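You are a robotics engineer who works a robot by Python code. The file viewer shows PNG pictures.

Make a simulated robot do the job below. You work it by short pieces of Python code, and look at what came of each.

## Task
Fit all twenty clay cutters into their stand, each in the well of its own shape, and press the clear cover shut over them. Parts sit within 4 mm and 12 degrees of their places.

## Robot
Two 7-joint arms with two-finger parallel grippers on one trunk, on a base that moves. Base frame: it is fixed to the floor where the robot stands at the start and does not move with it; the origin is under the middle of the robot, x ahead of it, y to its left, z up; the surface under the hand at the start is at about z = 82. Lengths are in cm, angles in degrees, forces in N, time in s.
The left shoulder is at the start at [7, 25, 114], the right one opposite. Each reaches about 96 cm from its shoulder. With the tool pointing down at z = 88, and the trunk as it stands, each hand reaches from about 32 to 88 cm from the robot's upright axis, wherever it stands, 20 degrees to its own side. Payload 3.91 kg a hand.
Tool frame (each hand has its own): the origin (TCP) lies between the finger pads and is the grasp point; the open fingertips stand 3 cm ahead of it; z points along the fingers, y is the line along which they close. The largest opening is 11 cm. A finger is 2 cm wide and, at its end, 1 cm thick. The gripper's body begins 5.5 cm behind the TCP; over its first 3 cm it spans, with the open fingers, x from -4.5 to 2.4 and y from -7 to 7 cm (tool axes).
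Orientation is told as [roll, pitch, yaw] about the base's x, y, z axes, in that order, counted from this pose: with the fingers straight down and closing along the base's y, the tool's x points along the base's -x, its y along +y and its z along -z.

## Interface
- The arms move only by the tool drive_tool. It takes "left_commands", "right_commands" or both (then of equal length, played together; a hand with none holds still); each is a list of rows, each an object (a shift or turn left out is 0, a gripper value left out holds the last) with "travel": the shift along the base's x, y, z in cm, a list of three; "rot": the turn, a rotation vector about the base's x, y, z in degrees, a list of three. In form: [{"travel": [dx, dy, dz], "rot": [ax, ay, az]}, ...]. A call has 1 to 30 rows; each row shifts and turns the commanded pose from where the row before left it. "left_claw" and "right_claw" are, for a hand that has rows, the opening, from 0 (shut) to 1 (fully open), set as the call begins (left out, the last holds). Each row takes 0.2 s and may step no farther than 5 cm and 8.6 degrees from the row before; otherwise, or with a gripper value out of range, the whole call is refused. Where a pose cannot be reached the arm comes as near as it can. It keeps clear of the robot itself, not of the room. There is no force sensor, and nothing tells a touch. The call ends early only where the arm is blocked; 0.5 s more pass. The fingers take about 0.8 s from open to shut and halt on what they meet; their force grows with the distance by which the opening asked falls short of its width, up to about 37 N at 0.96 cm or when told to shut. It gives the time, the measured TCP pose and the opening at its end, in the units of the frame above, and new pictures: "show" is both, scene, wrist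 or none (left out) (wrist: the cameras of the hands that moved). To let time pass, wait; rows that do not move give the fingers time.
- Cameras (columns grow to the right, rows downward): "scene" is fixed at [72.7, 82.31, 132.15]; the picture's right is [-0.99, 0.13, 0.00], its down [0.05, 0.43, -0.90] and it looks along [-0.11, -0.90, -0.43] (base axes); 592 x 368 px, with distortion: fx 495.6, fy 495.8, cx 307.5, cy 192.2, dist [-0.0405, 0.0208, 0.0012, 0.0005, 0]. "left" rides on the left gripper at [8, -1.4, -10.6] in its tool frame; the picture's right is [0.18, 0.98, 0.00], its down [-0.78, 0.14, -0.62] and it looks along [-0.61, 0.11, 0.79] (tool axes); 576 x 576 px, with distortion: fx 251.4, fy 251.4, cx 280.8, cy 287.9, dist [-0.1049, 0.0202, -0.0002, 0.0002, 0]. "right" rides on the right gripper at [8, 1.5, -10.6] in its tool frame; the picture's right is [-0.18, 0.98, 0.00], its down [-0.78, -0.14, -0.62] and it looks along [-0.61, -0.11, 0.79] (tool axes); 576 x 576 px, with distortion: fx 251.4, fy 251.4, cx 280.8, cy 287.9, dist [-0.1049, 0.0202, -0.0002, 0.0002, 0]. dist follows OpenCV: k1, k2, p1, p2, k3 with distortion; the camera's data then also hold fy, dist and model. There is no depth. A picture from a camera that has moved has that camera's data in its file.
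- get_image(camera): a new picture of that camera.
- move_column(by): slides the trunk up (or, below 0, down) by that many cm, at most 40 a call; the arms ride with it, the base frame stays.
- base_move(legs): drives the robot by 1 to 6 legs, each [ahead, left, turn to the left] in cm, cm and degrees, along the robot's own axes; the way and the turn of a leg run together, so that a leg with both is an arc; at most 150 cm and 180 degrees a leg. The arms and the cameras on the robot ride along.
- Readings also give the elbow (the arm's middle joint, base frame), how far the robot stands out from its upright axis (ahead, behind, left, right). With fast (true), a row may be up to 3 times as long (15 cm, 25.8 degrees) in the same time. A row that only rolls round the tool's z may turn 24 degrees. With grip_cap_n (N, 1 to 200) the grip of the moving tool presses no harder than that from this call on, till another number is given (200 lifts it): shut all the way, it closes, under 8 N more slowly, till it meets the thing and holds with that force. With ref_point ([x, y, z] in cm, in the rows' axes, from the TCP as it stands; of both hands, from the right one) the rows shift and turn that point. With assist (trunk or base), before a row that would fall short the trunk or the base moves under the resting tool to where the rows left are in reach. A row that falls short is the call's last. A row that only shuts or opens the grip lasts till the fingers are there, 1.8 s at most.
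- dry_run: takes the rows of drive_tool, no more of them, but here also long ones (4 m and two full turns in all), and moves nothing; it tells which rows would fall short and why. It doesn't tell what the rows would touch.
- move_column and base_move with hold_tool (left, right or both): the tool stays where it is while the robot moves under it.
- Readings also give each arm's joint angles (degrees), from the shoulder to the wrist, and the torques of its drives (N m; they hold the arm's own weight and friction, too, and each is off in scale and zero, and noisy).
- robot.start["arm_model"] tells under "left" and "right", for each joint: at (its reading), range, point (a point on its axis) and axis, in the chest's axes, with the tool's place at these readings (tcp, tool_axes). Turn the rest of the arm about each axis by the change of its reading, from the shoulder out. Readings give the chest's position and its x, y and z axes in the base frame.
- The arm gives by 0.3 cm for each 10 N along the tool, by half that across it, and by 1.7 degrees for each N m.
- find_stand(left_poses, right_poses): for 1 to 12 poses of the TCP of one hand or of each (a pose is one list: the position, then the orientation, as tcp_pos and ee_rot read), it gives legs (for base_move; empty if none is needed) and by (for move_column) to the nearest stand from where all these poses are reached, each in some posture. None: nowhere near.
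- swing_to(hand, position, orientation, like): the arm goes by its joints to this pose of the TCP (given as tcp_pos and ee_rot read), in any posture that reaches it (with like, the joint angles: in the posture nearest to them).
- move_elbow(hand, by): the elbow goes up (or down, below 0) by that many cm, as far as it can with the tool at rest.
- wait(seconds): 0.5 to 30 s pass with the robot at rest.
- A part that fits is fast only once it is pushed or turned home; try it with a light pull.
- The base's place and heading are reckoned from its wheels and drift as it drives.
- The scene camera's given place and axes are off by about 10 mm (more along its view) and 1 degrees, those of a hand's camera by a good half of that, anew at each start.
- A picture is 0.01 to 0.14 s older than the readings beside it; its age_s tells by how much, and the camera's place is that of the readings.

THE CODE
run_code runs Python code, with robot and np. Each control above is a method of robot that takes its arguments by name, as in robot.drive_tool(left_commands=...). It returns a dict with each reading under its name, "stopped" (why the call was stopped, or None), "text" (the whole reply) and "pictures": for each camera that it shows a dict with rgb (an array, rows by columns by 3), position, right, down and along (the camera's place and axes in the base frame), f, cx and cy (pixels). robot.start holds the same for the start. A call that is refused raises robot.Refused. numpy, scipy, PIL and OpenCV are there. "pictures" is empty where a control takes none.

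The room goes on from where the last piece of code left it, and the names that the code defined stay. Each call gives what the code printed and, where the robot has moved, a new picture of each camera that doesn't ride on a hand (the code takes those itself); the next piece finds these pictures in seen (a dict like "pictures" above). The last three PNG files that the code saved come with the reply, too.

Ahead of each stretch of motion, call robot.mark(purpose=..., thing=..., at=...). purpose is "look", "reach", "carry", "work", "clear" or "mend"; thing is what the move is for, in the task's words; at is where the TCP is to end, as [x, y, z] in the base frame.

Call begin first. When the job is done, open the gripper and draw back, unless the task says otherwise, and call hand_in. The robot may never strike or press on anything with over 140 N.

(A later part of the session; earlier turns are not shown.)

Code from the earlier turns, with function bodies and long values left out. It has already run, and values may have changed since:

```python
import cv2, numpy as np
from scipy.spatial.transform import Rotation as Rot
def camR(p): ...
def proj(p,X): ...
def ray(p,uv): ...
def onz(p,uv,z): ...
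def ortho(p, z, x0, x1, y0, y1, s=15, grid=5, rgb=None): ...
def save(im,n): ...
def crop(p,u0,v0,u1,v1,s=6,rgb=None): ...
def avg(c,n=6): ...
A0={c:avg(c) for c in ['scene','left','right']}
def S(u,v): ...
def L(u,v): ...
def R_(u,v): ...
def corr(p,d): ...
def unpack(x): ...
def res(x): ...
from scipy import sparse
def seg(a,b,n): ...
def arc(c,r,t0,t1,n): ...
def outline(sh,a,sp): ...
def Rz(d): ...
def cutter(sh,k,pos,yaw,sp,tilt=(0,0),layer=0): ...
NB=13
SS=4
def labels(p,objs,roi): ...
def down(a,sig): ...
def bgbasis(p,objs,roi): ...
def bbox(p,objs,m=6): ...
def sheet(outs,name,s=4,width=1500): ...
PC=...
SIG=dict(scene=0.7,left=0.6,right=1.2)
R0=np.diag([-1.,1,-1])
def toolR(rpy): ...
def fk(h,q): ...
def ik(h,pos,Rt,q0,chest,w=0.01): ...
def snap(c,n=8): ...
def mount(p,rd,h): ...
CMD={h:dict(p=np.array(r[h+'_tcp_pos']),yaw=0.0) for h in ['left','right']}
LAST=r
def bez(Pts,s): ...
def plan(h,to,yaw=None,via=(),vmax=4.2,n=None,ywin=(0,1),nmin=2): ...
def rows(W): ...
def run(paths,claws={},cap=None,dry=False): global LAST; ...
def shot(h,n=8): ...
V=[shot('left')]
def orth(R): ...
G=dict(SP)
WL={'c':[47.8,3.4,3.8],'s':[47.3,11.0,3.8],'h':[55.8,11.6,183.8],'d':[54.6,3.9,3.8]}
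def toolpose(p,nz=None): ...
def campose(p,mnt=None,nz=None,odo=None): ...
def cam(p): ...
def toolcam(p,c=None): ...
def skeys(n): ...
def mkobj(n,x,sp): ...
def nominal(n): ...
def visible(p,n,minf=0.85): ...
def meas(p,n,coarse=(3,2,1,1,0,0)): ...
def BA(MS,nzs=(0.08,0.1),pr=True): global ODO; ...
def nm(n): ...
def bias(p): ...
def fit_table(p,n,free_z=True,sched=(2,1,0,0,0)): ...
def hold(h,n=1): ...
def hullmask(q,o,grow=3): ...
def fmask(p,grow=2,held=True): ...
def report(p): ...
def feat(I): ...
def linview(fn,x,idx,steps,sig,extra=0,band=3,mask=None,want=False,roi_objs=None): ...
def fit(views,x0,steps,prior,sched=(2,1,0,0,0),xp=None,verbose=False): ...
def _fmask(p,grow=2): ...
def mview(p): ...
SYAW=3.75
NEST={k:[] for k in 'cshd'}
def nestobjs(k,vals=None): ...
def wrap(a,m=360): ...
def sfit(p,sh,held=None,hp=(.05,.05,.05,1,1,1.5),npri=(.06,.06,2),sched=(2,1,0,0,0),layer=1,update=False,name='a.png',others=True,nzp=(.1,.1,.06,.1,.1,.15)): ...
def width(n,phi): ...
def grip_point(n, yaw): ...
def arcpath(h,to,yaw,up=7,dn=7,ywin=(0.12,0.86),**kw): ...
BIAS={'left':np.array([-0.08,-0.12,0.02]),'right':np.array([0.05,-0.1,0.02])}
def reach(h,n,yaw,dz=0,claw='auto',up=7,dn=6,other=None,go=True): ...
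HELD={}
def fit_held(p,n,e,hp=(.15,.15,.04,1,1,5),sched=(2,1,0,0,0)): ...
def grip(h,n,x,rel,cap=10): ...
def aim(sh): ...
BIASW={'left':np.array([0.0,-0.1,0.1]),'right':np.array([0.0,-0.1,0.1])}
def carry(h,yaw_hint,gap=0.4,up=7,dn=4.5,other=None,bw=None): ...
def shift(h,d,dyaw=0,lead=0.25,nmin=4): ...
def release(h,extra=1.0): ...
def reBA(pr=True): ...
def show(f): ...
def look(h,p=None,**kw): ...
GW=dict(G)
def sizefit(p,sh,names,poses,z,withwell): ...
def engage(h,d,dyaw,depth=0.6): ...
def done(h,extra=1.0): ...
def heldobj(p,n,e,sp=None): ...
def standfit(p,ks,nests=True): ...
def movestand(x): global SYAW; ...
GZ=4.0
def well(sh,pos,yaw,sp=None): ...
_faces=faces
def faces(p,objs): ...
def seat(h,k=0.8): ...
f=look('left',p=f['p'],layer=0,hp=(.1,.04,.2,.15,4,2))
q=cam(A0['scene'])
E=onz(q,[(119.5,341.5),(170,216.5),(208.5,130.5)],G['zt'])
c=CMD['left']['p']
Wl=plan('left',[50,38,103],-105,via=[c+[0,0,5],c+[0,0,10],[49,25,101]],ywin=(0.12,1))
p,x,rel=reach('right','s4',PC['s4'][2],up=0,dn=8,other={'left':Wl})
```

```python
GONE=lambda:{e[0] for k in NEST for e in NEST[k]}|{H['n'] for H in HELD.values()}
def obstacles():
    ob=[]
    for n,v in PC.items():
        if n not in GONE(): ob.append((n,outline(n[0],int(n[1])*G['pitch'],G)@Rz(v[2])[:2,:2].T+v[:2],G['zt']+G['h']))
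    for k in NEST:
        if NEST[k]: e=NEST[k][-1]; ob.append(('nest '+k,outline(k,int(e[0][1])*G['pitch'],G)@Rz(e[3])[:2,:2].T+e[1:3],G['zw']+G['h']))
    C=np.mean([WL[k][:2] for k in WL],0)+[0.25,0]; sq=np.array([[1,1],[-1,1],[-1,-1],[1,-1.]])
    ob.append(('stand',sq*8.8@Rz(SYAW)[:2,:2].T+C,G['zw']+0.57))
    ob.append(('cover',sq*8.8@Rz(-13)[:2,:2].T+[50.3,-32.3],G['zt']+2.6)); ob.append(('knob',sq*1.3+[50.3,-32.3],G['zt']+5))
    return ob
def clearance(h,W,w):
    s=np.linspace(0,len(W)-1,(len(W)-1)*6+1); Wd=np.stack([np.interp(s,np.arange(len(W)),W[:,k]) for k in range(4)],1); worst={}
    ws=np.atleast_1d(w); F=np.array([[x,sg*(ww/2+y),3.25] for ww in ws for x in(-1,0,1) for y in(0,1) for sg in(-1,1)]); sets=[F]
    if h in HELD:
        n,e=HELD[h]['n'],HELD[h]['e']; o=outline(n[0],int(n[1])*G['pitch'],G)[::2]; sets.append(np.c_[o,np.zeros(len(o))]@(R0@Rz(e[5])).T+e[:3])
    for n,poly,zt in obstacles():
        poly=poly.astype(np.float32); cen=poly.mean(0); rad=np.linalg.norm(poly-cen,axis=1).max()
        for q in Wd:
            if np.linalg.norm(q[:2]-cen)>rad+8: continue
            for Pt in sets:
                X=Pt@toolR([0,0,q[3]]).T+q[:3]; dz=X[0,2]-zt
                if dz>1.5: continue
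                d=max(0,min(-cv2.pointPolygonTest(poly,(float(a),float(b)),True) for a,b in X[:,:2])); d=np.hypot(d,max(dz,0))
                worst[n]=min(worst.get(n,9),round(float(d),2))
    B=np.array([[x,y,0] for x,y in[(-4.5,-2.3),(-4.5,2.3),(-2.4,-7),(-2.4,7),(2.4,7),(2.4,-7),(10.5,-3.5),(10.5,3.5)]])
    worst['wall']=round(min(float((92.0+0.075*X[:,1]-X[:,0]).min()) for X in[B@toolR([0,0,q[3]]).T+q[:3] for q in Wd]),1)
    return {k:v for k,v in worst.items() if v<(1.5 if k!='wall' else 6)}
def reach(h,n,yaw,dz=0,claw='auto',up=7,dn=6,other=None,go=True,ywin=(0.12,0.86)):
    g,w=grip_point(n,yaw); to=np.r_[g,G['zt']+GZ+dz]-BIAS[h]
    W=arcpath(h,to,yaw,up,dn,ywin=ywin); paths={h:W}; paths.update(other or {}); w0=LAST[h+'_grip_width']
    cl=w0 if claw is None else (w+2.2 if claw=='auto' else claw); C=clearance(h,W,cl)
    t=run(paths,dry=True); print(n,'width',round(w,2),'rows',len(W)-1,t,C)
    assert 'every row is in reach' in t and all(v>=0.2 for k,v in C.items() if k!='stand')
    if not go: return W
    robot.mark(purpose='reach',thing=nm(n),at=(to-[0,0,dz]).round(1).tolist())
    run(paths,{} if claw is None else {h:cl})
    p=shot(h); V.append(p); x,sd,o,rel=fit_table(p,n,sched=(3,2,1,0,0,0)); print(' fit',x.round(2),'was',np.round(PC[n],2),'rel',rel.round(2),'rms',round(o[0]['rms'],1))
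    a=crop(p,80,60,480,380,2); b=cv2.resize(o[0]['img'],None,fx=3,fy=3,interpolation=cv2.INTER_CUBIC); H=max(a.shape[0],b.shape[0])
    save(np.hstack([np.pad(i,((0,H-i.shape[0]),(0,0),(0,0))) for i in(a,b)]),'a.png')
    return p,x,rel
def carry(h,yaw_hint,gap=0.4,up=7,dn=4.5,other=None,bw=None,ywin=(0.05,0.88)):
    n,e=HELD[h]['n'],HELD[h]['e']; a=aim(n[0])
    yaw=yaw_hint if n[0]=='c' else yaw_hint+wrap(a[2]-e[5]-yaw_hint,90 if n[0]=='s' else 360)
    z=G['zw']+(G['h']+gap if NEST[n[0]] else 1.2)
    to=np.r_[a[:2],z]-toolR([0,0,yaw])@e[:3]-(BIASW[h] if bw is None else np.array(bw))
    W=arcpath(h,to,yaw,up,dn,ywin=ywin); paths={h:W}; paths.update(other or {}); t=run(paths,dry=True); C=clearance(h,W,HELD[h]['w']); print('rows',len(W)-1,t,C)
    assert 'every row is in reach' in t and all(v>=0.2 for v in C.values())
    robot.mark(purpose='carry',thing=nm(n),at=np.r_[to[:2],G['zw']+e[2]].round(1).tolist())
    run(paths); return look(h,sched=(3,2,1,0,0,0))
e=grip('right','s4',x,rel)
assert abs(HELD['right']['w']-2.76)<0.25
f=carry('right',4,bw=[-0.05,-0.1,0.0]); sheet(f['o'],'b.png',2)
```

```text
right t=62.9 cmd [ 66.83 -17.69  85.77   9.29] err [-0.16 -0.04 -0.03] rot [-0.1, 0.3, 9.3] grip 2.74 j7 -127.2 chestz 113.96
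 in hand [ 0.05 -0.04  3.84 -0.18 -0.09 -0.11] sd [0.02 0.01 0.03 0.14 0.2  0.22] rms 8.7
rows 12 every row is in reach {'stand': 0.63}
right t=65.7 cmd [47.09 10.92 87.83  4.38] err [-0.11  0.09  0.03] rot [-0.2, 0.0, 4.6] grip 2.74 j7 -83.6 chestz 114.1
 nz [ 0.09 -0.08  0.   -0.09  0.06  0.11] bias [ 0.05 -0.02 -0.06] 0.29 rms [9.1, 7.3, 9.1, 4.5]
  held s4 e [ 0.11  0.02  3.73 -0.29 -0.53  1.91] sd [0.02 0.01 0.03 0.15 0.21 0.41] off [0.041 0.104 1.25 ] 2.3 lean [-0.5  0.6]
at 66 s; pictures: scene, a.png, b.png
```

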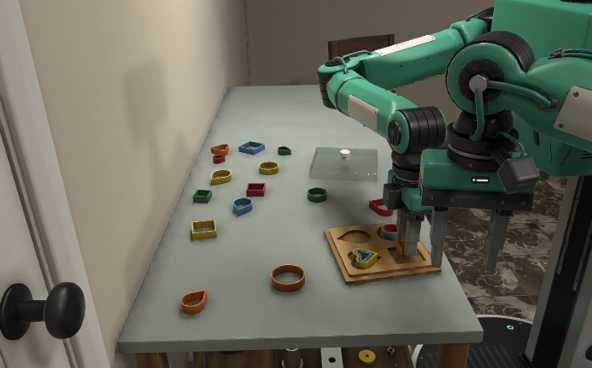

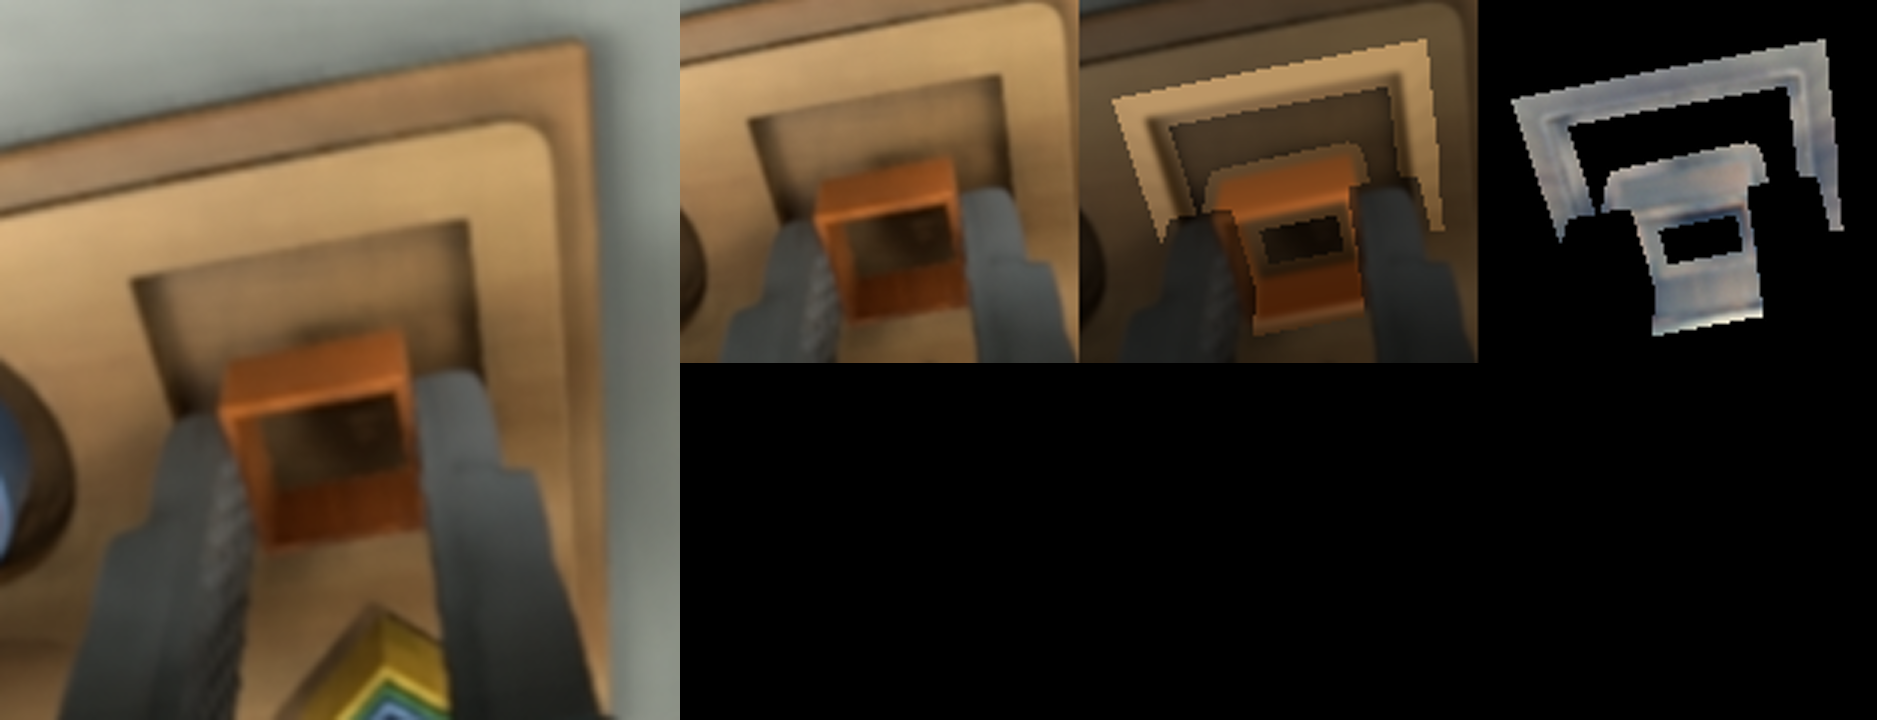

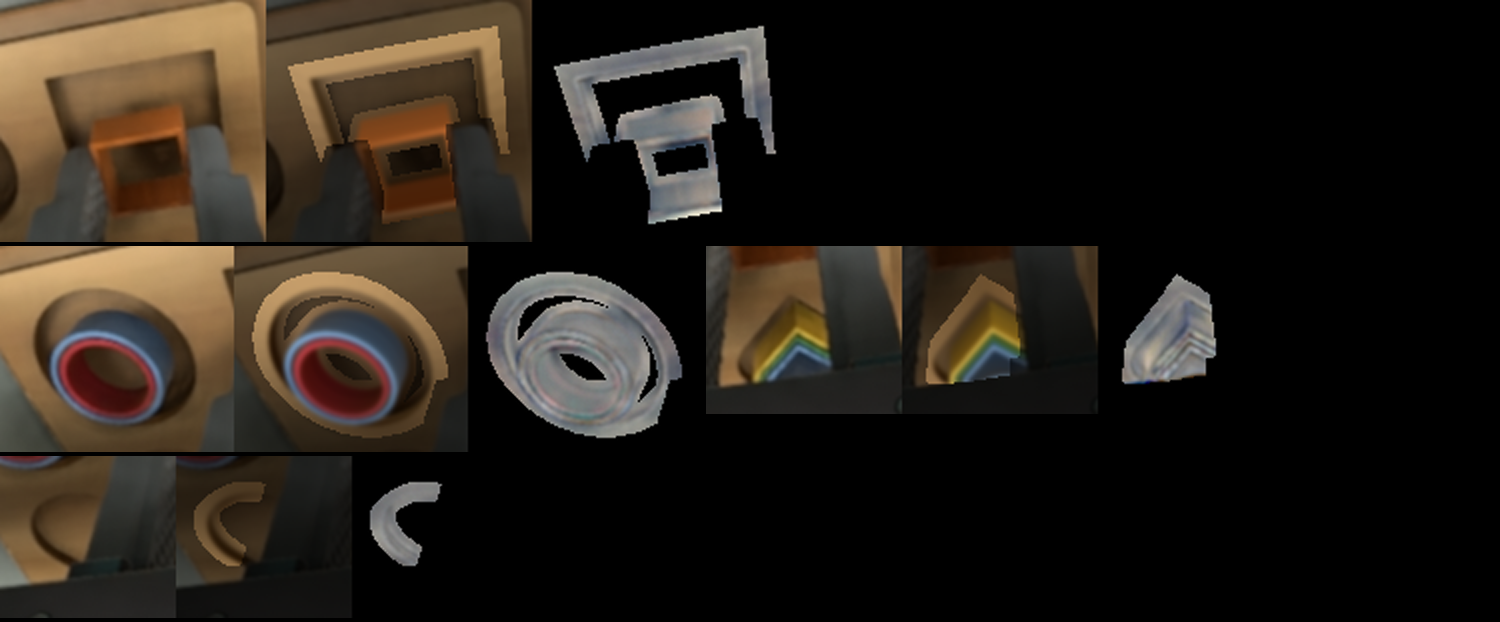

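```python
d=list(sfit.__defaults__); d[1]=(.01,.008,.006,.05,.1,.15); sfit.__defaults__=tuple(d)
HELD['right']['e'][2]=3.87; HELD['right']['e'][0]=0.04
f=look('right',p=f['p'],sched=(2,1,0,0,0))
seat('right',k=1); g=done('right')
```

```text
nz [ 0.09 -0.09 -0.   -0.08 -0.    0.13] bias [ 0.05 -0.03 -0.07] 0.3 rms [9.2, 7.3, 9.1, 4.4]
  held s4 e [ 0.04 -0.02  3.87 -0.21 -0.17  0.02] sd [0.01 0.01 0.01 0.05 0.1  0.14] off [0.107 0.065 1.104] 0.4 lean [-0.2  0.5]
right t=66.8 cmd [46.99 10.85 86.91  3.94] err [-0.13  0.07  0.06] rot [-0.2, 0.1, 4.1] grip 2.74 j7 -83.2 chestz 114.1
  torq [20.43, -2.46, 10.12, 0.89, -0.23, -0.28, -0.04]
right t=67.4 cmd [46.99 10.85 86.91  3.94] err [-0.14  0.08  0.06] rot [-0.3, 0.2, 4.1] grip 3.75 j7 -83.2 chestz 114.1
 nz [ 0.2  -0.04 -0.07  0.02 -0.06  0.2 ] bias [ 0.01 -0.05 -0.05] 0.24 rms [12.8, 7.6, 9.9, 3.4]
  s4 off [-0.022 -0.009] 0.6 moved [-0.02 -0.01  0.58] sd [0.008 0.008 0.251]
at 67 s; pictures: scene, a.png, c.png
```

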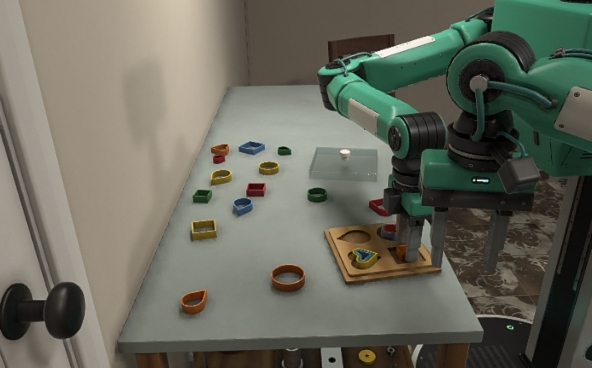

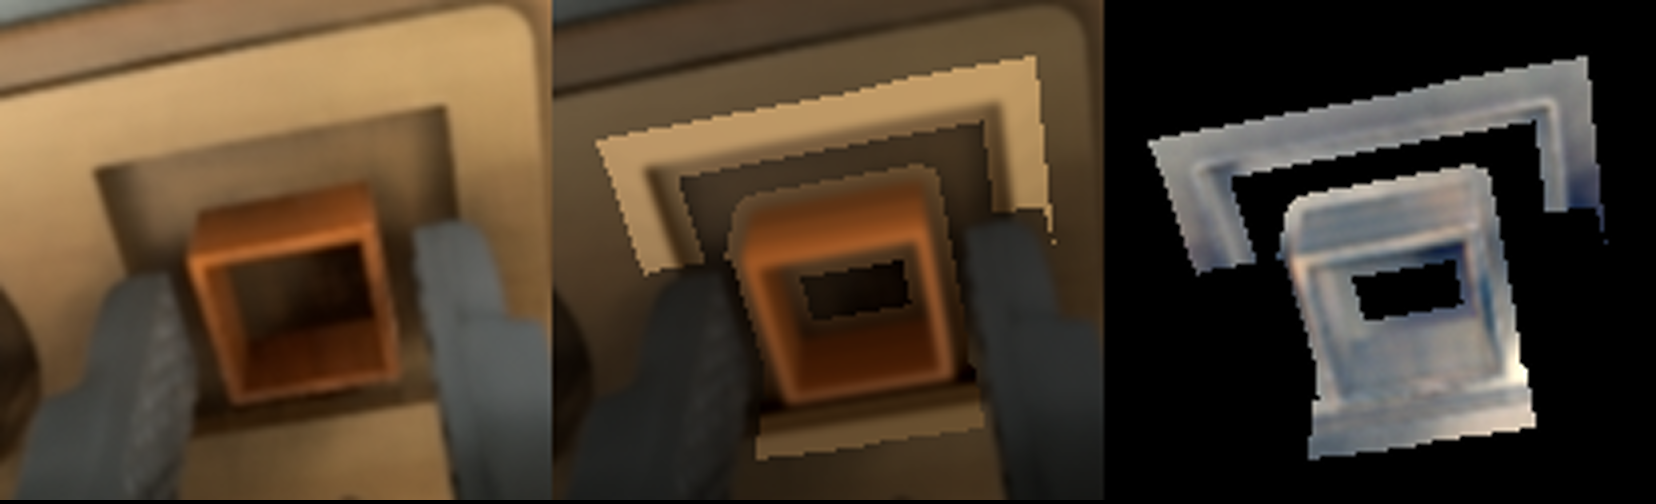

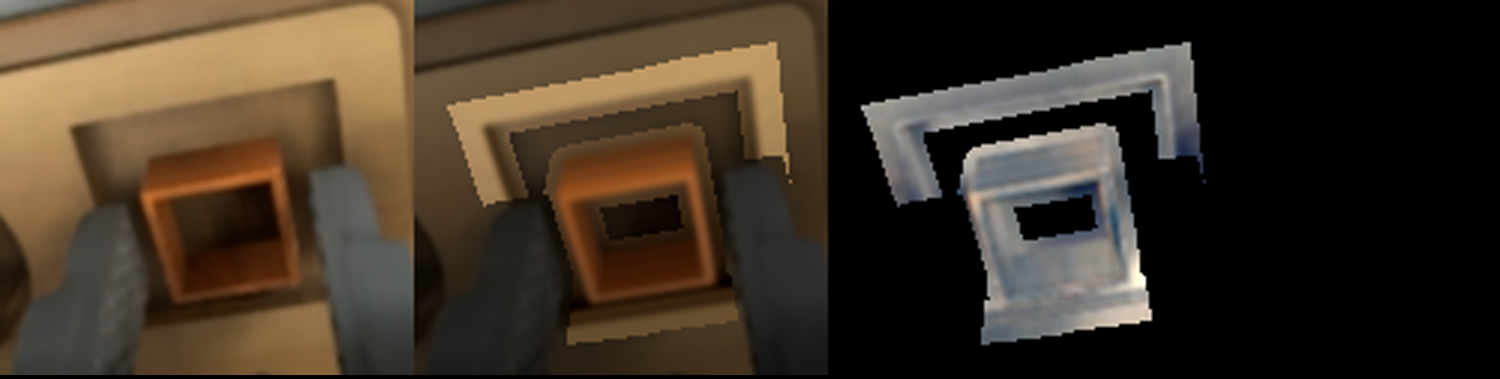

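```python
pp=V[-3]; q=cam(pp)
for sg in(0.7,0.85,1.0,1.2):
    x_,sd,o,_=fit([dict(fn=lambda x:(q,[cutter('c',2,x,0,G)]),sig=sg)],[PC['c2'][0],PC['c2'][1],G['zt']],[.02,.02,.03],[1,1,1],sched=(2,1,0,0,0))
    x2,sd,o2,_=fit([dict(fn=lambda x:(q,[cutter('s',4,x[:3],x[3],G)]),sig=sg,mask=_fmask(pp))],[66.85,-17.93,G['zt'],9],[.02,.02,.03,.6],[1,1,1,5],sched=(1,0,0,0))
    print(sg,x_.round(2),round(o[0]['rms'],2),x2.round(2),round(o2[0]['rms'],2))
print(PC['c2'],toolpose(pp)[0])
```

```text
0.7 [ 59.19 -16.62  81.86] 7.44 [ 66.86 -17.94  81.87   8.89] 9.47
0.85 [ 59.19 -16.62  81.85] 7.41 [ 66.85 -17.94  81.87   8.86] 9.37
1.0 [ 59.19 -16.62  81.84] 7.65 [ 66.82 -17.93  81.93   8.81] 9.37
1.2 [ 59.19 -16.62  81.82] 7.82 [ 66.82 -17.93  81.92   8.91] 9.23
[np.float64(59.25827173256348), np.float64(-16.476582721893788), np.float64(5.016696990732827)] [ 66.91811769 -17.88691311  85.74022227]
at 67 s; pictures: none, as the robot has not moved
```

```python
SIG['right']=0.9; BIAS['right']=np.array([0.03,-0.12,-0.06]); BIASW['right']=np.array([0.03,-0.04,-0.05])
def grip(h,n,x,rel,cap=10):
    w0=grip_point(n,CMD[h]['yaw'])[1]
    r=run({h:hold(h)},{h:0},cap=cap); p=shot(h); t,R=toolpose(p); ty=np.degrees(np.arctan2((R@R0)[1,0],(R@R0)[0,0]))
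    ey=wrap(x[3]-ty,90 if n[0]=='s' else 360) if n[0]!='c' else 0
    lv=np.degrees(Rot.from_matrix((R@R0).T@Rz(ty)).as_rotvec())[:2]; e0=np.r_[rel,0,lv[1],ey]; hp=[.12,.15,.015,.1,.15,4]
    if n[0] in'cs': e0[1]={'left':0.02,'right':-0.03}[h]; hp[1]=0.012
    if n[0]=='s': e0[5]=0; hp[5]=0.25
    e,sd,o=fit_held(p,n,e0,hp=hp); print(' in hand',e.round(2),'from',np.r_[rel,ey].round(2),'rms',round(o[0]['rms'],1),'width',r[h+'_grip_width'],round(w0,2))
    HELD[h]=dict(n=n,e=e,w=r[h+'_grip_width'],pg=p,o=o); p['held']=(n,e)
    assert abs(r[h+'_grip_width']-w0)<0.25
    return e
PC['c2'][:2]=[59.22,-16.55]
p,x,rel=reach('right','c2',4)
assert abs(rel[1])<0.4 and abs(rel[0])<0.4 and 3.8<rel[2]<4.2
e=grip('right','c2',x,rel)
f=carry('right',4)
```

```text
c2 width 4.49 rows 11 every row is in reach {'c2': 0.93, 'nest c': 1.35, 'stand': 0.3}
right t=70.0 cmd [ 59.19 -16.43  85.85   4.  ] err [ 0.04 -0.02  0.02] rot [-0.3, 0.2, 4.1] grip 6.65 j7 -110.8 chestz 113.99
 fit [ 59.4  -16.44  81.45   5.02] was [ 59.22 -16.55   5.02] rel [-0.17  0.07  4.6 ] rms 10.0
Traceback (most recent call last):
  File "code48", line 16, in <module>
    assert abs(rel[1])<0.4 and abs(rel[0])<0.4 and 3.8<rel[2]<4.2
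           ^^^^^^^^^^^^^^^^^^^^^^^^^^^^^^^^^^^^^^^^^^^^^^^^^^^^^^
AssertionError
at 70 s; pictures: scene, a.png
```

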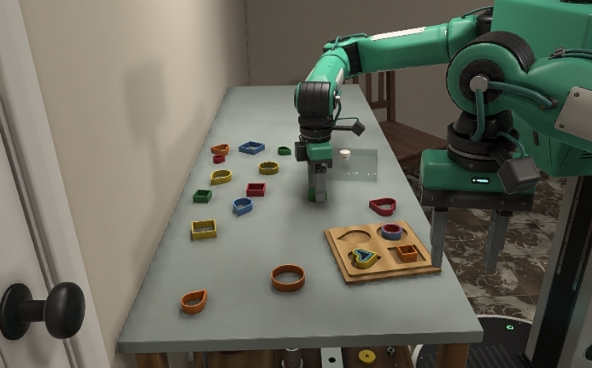

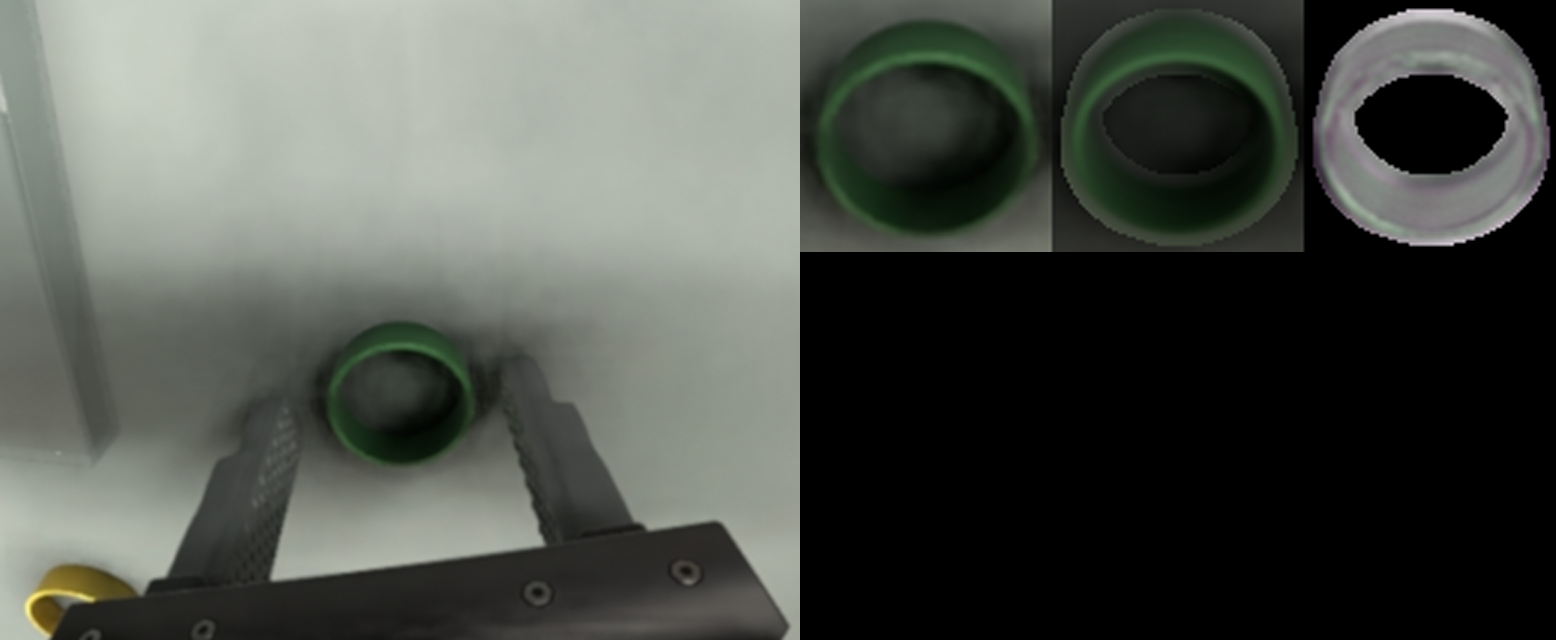

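```python
p=V[-1]; q=cam(p); t,R=toolpose(p); print(t,p['rd']['right_tcp_pos'])
os_=[]
for z in(81.45,81.7,81.85,82.0):
    x_,sd,o,_=fit([dict(fn=lambda x:(q,[cutter('c',2,(x[0],x[1],z),0,G)]),sig=.9,mask=_fmask(p))],[59.2,-16.45],[.02,.02],[1,1],sched=(1,0,0,0,0))
    x2,sd,o2,_=fit([dict(fn=lambda x:(q,[cutter('c',2,x,0,G)]),sig=.9,mask=_fmask(p))],np.r_[x_,z],[.02,.02,.03],[1,1,1],sched=(0,0,0,0,0,0))
    print(z,x_.round(2),round(o[0]['rms'],2),round(o[0]['med'],2),x2.round(2),round(o2[0]['rms'],2)); os_+=o
sheet(os_,'a.png',5,width=1300)
```

```text
[ 59.26483426 -16.50769076  86.04628631] [59.23, -16.45, 85.87]
81.45 [ 59.4  -16.44] 9.67 6.06 [ 59.46 -16.45  81.32] 9.21
81.7 [ 59.29 -16.42] 10.35 6.71 [ 59.47 -16.45  81.31] 9.14
81.85 [ 59.23 -16.41] 10.85 6.22 [ 59.29 -16.42  81.72] 10.25
82.0 [ 59.16 -16.41] 11.35 6.45 [ 59.27 -16.41  81.79] 10.82
at 70 s; pictures: a.png
```

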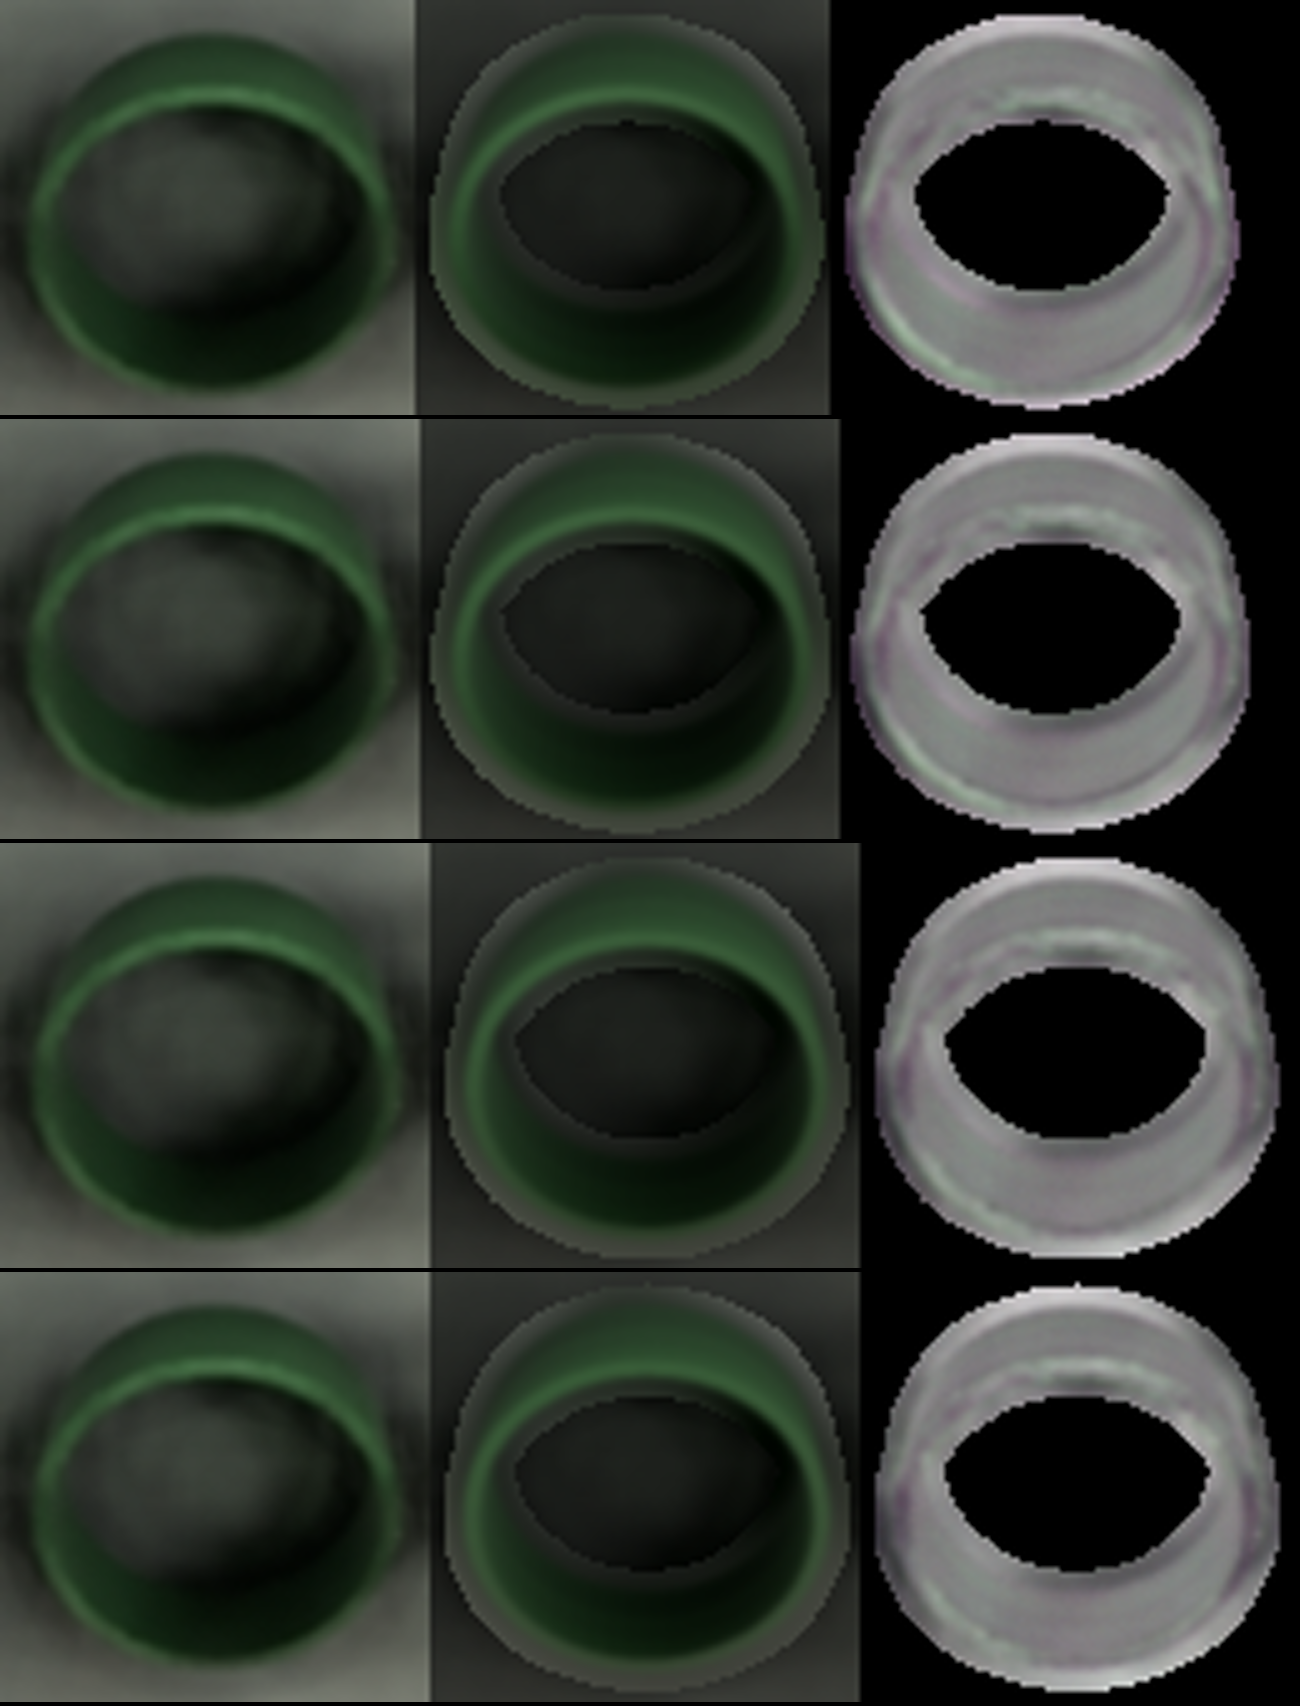

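```python
HPS=2.2
CM=np.array([[1,1,1],[1,0,-1],[-1,2,-1]],float); CM=(CM/np.linalg.norm(CM,axis=1)[:,None]*np.array([1,1.6,1.6])[:,None]).astype(np.float32)
def blurN(B,sg):
    H,Wd=B.shape[:2]; return np.concatenate([cv2.GaussianBlur(np.ascontiguousarray(B[...,i:i+4]),(0,0),sg).reshape(H,Wd,-1) for i in range(0,B.shape[-1],4)],-1)
def linview(fn,x,idx,steps,sig,extra=0,band=3,mask=None,want=False,roi_objs=None):
    p,objs=fn(x); roi=bbox(p,objs if roi_objs is None else objs[:roi_objs],8+int(2*extra)); u0,v0,u1,v1=roi
    if u1-u0<6 or v1-v0<6: return None
    I0=p['rgb'][v0:v1,u0:u1].astype(np.float32); coarse=extra>=1
    I=feat(I0) if coarse else I0@CM.T
    if extra: I=cv2.GaussianBlur(I,(0,0),extra)
    sg=np.hypot(sig,extra); lab,F=labels(p,objs,roi); H,Wd=I.shape[:2]
    pix=((np.arange(H*SS)//SS)[:,None]*Wd+(np.arange(Wd*SS)//SS)[None]).ravel(); nz=lab.ravel()>0
    Wm=sparse.csr_matrix((np.full(nz.sum(),1/SS**2,np.float32),(pix[nz],lab.ravel()[nz])),shape=(H*Wd,len(F)))
    Bo=(Wm@F).reshape(H,Wd,-1); cov=np.asarray(Wm.sum(1)).reshape(H,Wd)
    Gb=bgbasis(p,objs,roi); B=blurN(np.concatenate([Bo,Gb*(1-cov)[...,None]],-1).astype(np.float32),sg)
    k=int(band+1+2*extra); ker=cv2.getStructuringElement(cv2.MORPH_ELLIPSE,(2*k+1,2*k+1))
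    solid=np.zeros((H,Wd),np.uint8); inw=np.zeros((H,Wd),np.uint8); anyw=False
    for j,o in enumerate(objs):
        if o['well']:
            anyw=True; U=proj(p,np.c_[o['i']*.3+o['o']*.7,np.full(len(o['o']),o['h'])]@o['R'].T+o['pos'])-[u0,v0]
            cv2.fillPoly(inw,[np.round(U).astype(np.int32)],1)
        else: solid|=((Bo[...,j*NB]+Bo[...,j*NB+3]+Bo[...,j*NB+8])>.3).astype(np.uint8)
    sel=cv2.dilate(solid,ker)>0
    if anyw: sel=((inw>0)&(cv2.dilate((cov>.3).astype(np.uint8),ker)>0))|(sel&((inw>0)|(cv2.dilate(solid,np.ones((7,7)))>0)))
    if mask is not None:
        mm=mask[v0:v1,u0:u1]
        if extra>=1: mm=cv2.dilate(mm.astype(np.uint8),np.ones((int(extra)*2+1,)*2))>0
        sel&=~mm
    if sel.sum()<60: return None
    sf=sel.astype(np.float32)[...,None]; den=blurN(sf,HPS)+1e-4
    hp=(lambda a:a) if coarse else (lambda a:a-0.93*blurN(a*sf,HPS)/den)
    K=F.shape[1]; A=hp(B)[sel].astype(float); Y=hp(I)[sel].astype(float); w=np.ones(len(A))
    const=np.zeros(A.shape[1],bool); const[K]=True
    for j in range(len(objs)): const[[j*NB,j*NB+3,j*NB+8]]=True
    reg=np.diag(np.where(const,0.001,60. if coarse else 0.1))
    for j,o in enumerate(objs):
        for a,b in((0,3),(0,8),(3,8)):
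            e=np.zeros(A.shape[1]); e[j*NB+a]=1; e[j*NB+b]=-1; reg+=np.outer(e,e)*(3 if coarse else 0.03)
    for it in range(3):
        Aw=A*w[:,None]; N=Aw.T@A+reg; C=np.linalg.solve(N,Aw.T@Y); r=Y-A@C; rn=np.linalg.norm(r,axis=1); s=max(np.median(rn),3 if coarse else 2)
        if it<2: w=1/(1+(rn/(4*s))**2)
    bg=(Gb@C[K:]).astype(np.float32); Cf=C[:K].astype(np.float32)
    def synth(xx):
        pp,oo=fn(xx); lb,FF=labels(pp,oo,roi); lut=np.c_[FF@Cf,np.ones(len(FF))].astype(np.float32); lut[0]=0
        a=np.take(lut,lb,axis=0); a=cv2.resize(a,(Wd,H),interpolation=cv2.INTER_AREA)
        return cv2.GaussianBlur(a[...,:3]+bg*(1-a[...,3:]),(0,0),sg)
    J=[]
    for i in idx:
        e=np.zeros(len(x)); e[i]=steps[i]; d=hp((synth(x+e)-synth(x-e))/np.float32(2*steps[i]))[sel].astype(float)
        J.append((d-A@np.linalg.solve(N,Aw.T@d)).ravel())
    out=dict(rms=float(np.sqrt((rn**2).mean()/3)),med=float(np.median(rn)),n=len(A),C=C)
    if idx:
        J=np.array(J); w3=np.repeat(w,3)/(s*s*8*(1+extra)**2)
        out['H']=(J*w3)@J.T; out['g']=(J*w3)@r.ravel()
    if want:
        Sy=synth(x); Ci=np.linalg.inv(CM).T; D=(128+4*hp(I-Sy)@Ci)*sel[...,None]; out['img']=np.hstack([I0,np.where(sel[...,None],Sy@Ci,I0*.5),D]).clip(0,255).astype(np.uint8)
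    return out
FS=(2,1,0.6,0.3,0,0,0)
PICKS=[(1,'h4'),(5,'h3'),(9,'h2')]
for i,pp in enumerate(V):
    for n in('c4','c3','s4','c2'):
        if np.linalg.norm(pp['cmd']['p'][:2]-PC[n][:2])<0.6: PICKS.append((i,n))
os_=[]
for i,n in PICKS:
    pp=dict(V[i]); pp['nz']=np.zeros(6); q=cam(pp); x0=nominal(n)
    x_,sd,o,_=fit([dict(fn=lambda x:(q,[cutter(n[0],int(n[1]),x[:3],x[3],G)]),sig=SIG[pp['cam']],mask=_fmask(pp))],x0[[0,1,2,5]],[.02,.02,.03,.6],[1,1,.3,5 if n[0]!='c' else 1e-3],sched=FS)
    t,R=toolpose(pp); print(n,pp['cam'],x_.round(2),sd.round(3),'e_z by scale',round(t[2]-x_[2],2),'by cam',round(t[2]-G['zt'],2),'by reading',round(pp['rd'][pp['cam']+'_tcp_pos'][2]-G['zt'],2),'by cmd',round(pp['cmd']['p'][2]-G['zt'],2),round(o[0]['rms'],1)); os_+=o
sheet(os_,'a.png',3,width=1600)
```

```text
h4 left [58.13 22.5  81.76 -0.78] [0.01  0.003 0.016 0.12 ] e_z by scale 3.69 by cam 3.66 by reading 3.66 by cmd 3.66 3.7
h3 left [ 69.61  22.35  81.73 154.59] [0.005 0.002 0.009 0.079] e_z by scale 3.85 by cam 3.78 by reading 3.78 by cmd 3.7 3.5
h2 left [ 79.8    8.38  81.8  -32.03] [0.004 0.002 0.006 0.055] e_z by scale 3.82 by cam 3.83 by reading 3.84 by cmd 3.73 4.8
c4 left [68.2  -1.17 81.76 11.79] [0.007 0.002 0.009 0.001] e_z by scale 3.79 by cam 3.77 by reading 3.71 by cmd 3.73 5.1
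c3 left [62.64 -8.85 81.9  19.81] [0.005 0.002 0.006 0.001] e_z by scale 3.73 by cam 3.84 by reading 3.77 by cmd 3.73 4.7
s4 right [ 66.83 -17.94  81.91   9.08] [0.009 0.002 0.015 0.105] e_z by scale 3.83 by cam 3.95 by reading 3.9 by cmd 3.98 3.6
c2 right [ 59.18 -16.41  81.95   5.02] [0.006 0.003 0.012 0.001] e_z by scale 4.09 by cam 4.26 by reading 4.08 by cmd 4.06 3.1
at 70 s; pictures: a.png
```

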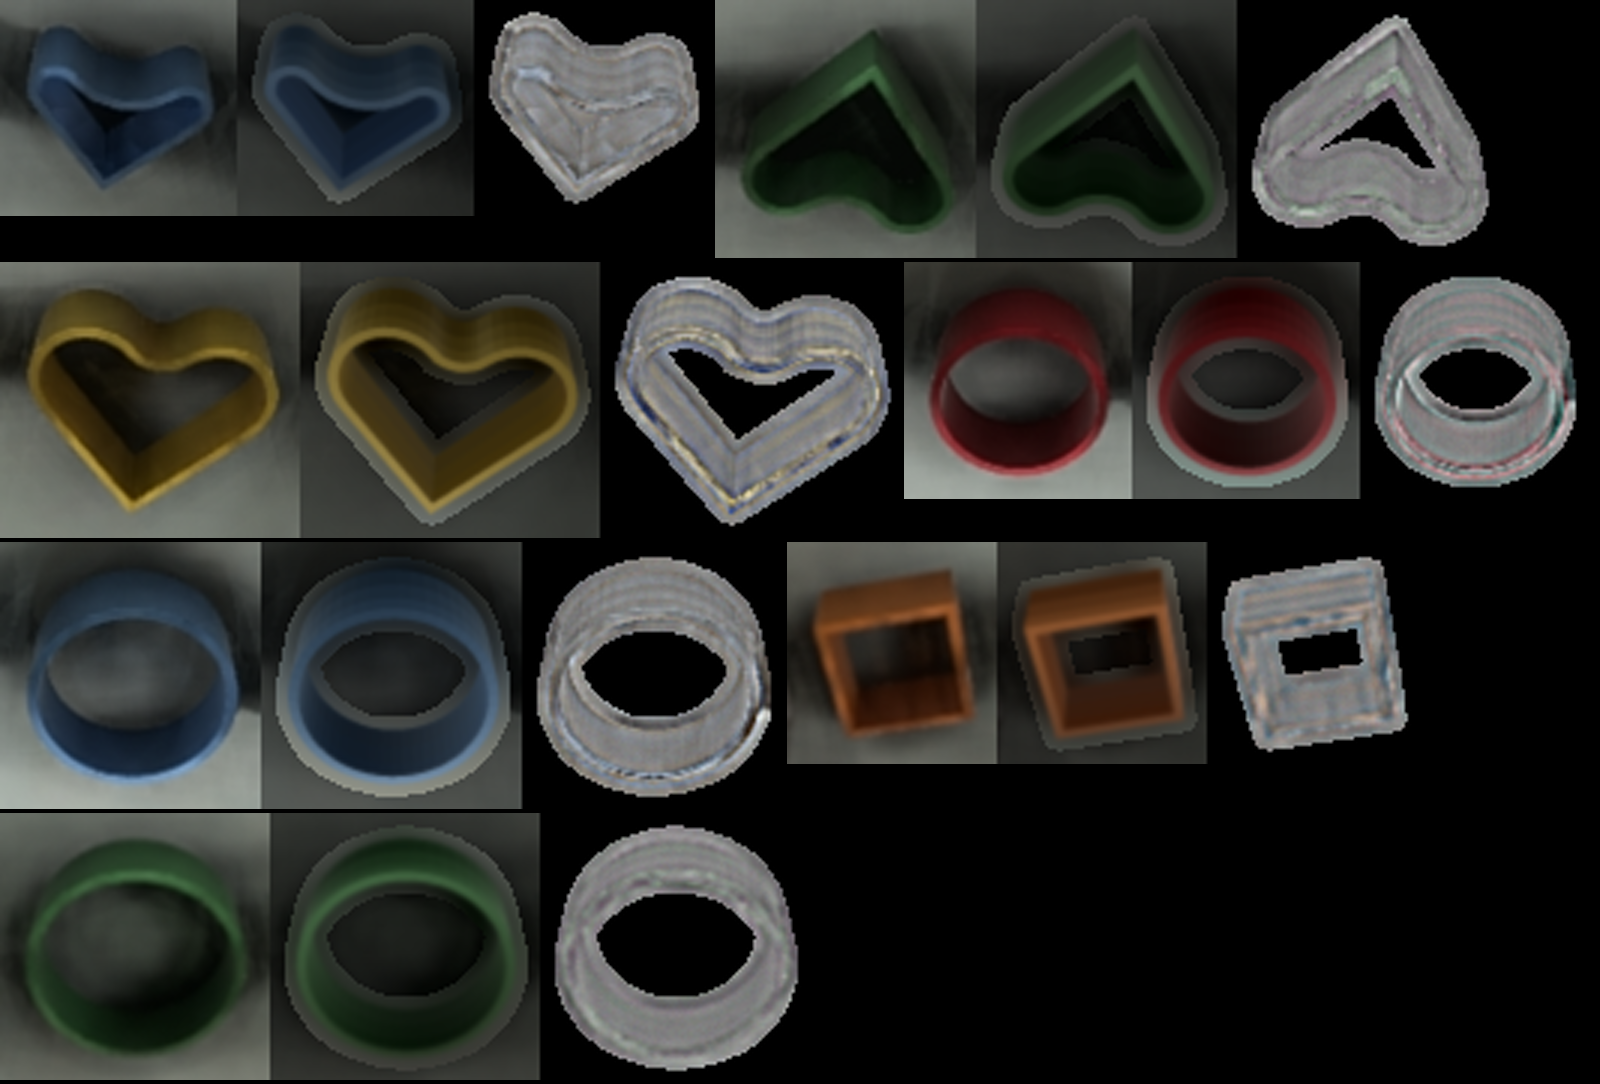

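```python
_sfit=sfit
def sfit(p,sh,held=None,**kw):
    kw['sched']=kw.get('sch',FS); kw.pop('sch',None); return _sfit(p,sh,held,**kw)
_ft=fit_table
def fit_table(p,n,free_z=True,sched=None): return _ft(p,n,free_z,(3,)+FS)
fit_held.__defaults__=(fit_held.__defaults__[0],FS)
g=sfit(V[-2],'s',update=True,name=None)
g=sfit(V[-2],'c',update=True,name=None); sheet(g['o'],'b.png',3)
x,sd,o,rel=fit_table(p,'c2'); print(x.round(2),rel.round(2))
e=grip('right','c2',x,rel)
f=carry('right',4)
```

```text
nz [ 0.2  -0.03 -0.07 -0.06  0.18  0.29] bias [ 0.01 -0.03 -0.05] 0.34 rms [3.6, 3.6, 5.3, 1.4]
  s4 off [-0.06  -0.037] 0.4 moved [-0.04 -0.03 -0.16] sd [0.003 0.004 0.092]
 nz [ 0.21 -0.02 -0.1  -0.04  0.07  0.19] bias [ 0.02 -0.03 -0.08] 0.24 rms [3.3, 3.7, 5.2, 1.4]
  c4 off [0.067 0.016]  moved [-0.03  0.04  0.  ] sd [0.003 0.004 0.001]
  c3 off [0.043 0.015]  moved [-0.02  0.04  0.  ] sd [0.003 0.003 0.001]
[ 59.16 -16.4   81.99   5.02] [0.08 0.13 4.05]
right t=72.0 cmd [ 59.19 -16.43  85.85   4.  ] err [0.01 0.01 0.03] rot [-0.3, 0.1, 4.1] grip 4.46 j7 -110.7 chestz 113.98
 in hand [ 0.08 -0.05  4.06  0.12 -0.45  0.  ] from [0.08 0.13 4.05 0.  ] rms 3.0 width 4.46 4.49
rows 9 every row is in reach {'nest c': 0.52, 'stand': 1.45}
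right t=74.2 cmd [47.63  3.34 88.87  4.  ] err [-0.2   0.03  0.04] rot [0.0, 0.0, 4.0] grip 4.42 j7 -83.4 chestz 114.14
 nz [ 0.12 -0.04 -0.17  0.14  0.17  0.19] bias [ 0.   -0.02 -0.07] 0.23 rms [3.4, 3.6, 4.5, 5.5]
  c4 off [0.024 0.023]  moved [-0.04  0.01  0.  ] sd [0.014 0.006 0.001]
  c3 off [0.057 0.005]  moved [ 0.01 -0.01  0.  ] sd [0.006 0.006 0.001]
  held c2 e [ 0.1  -0.06  4.07  0.13 -0.04  0.  ] sd [0.   0.   0.01 0.05 0.07 0.  ] off [-0.026  0.037  1.943]  lean [ 0.3 -0.3]
  to nest [ 0.083 -0.032  0.   ] gap 0.37
at 74 s; pictures: scene, b.png, a.png
```

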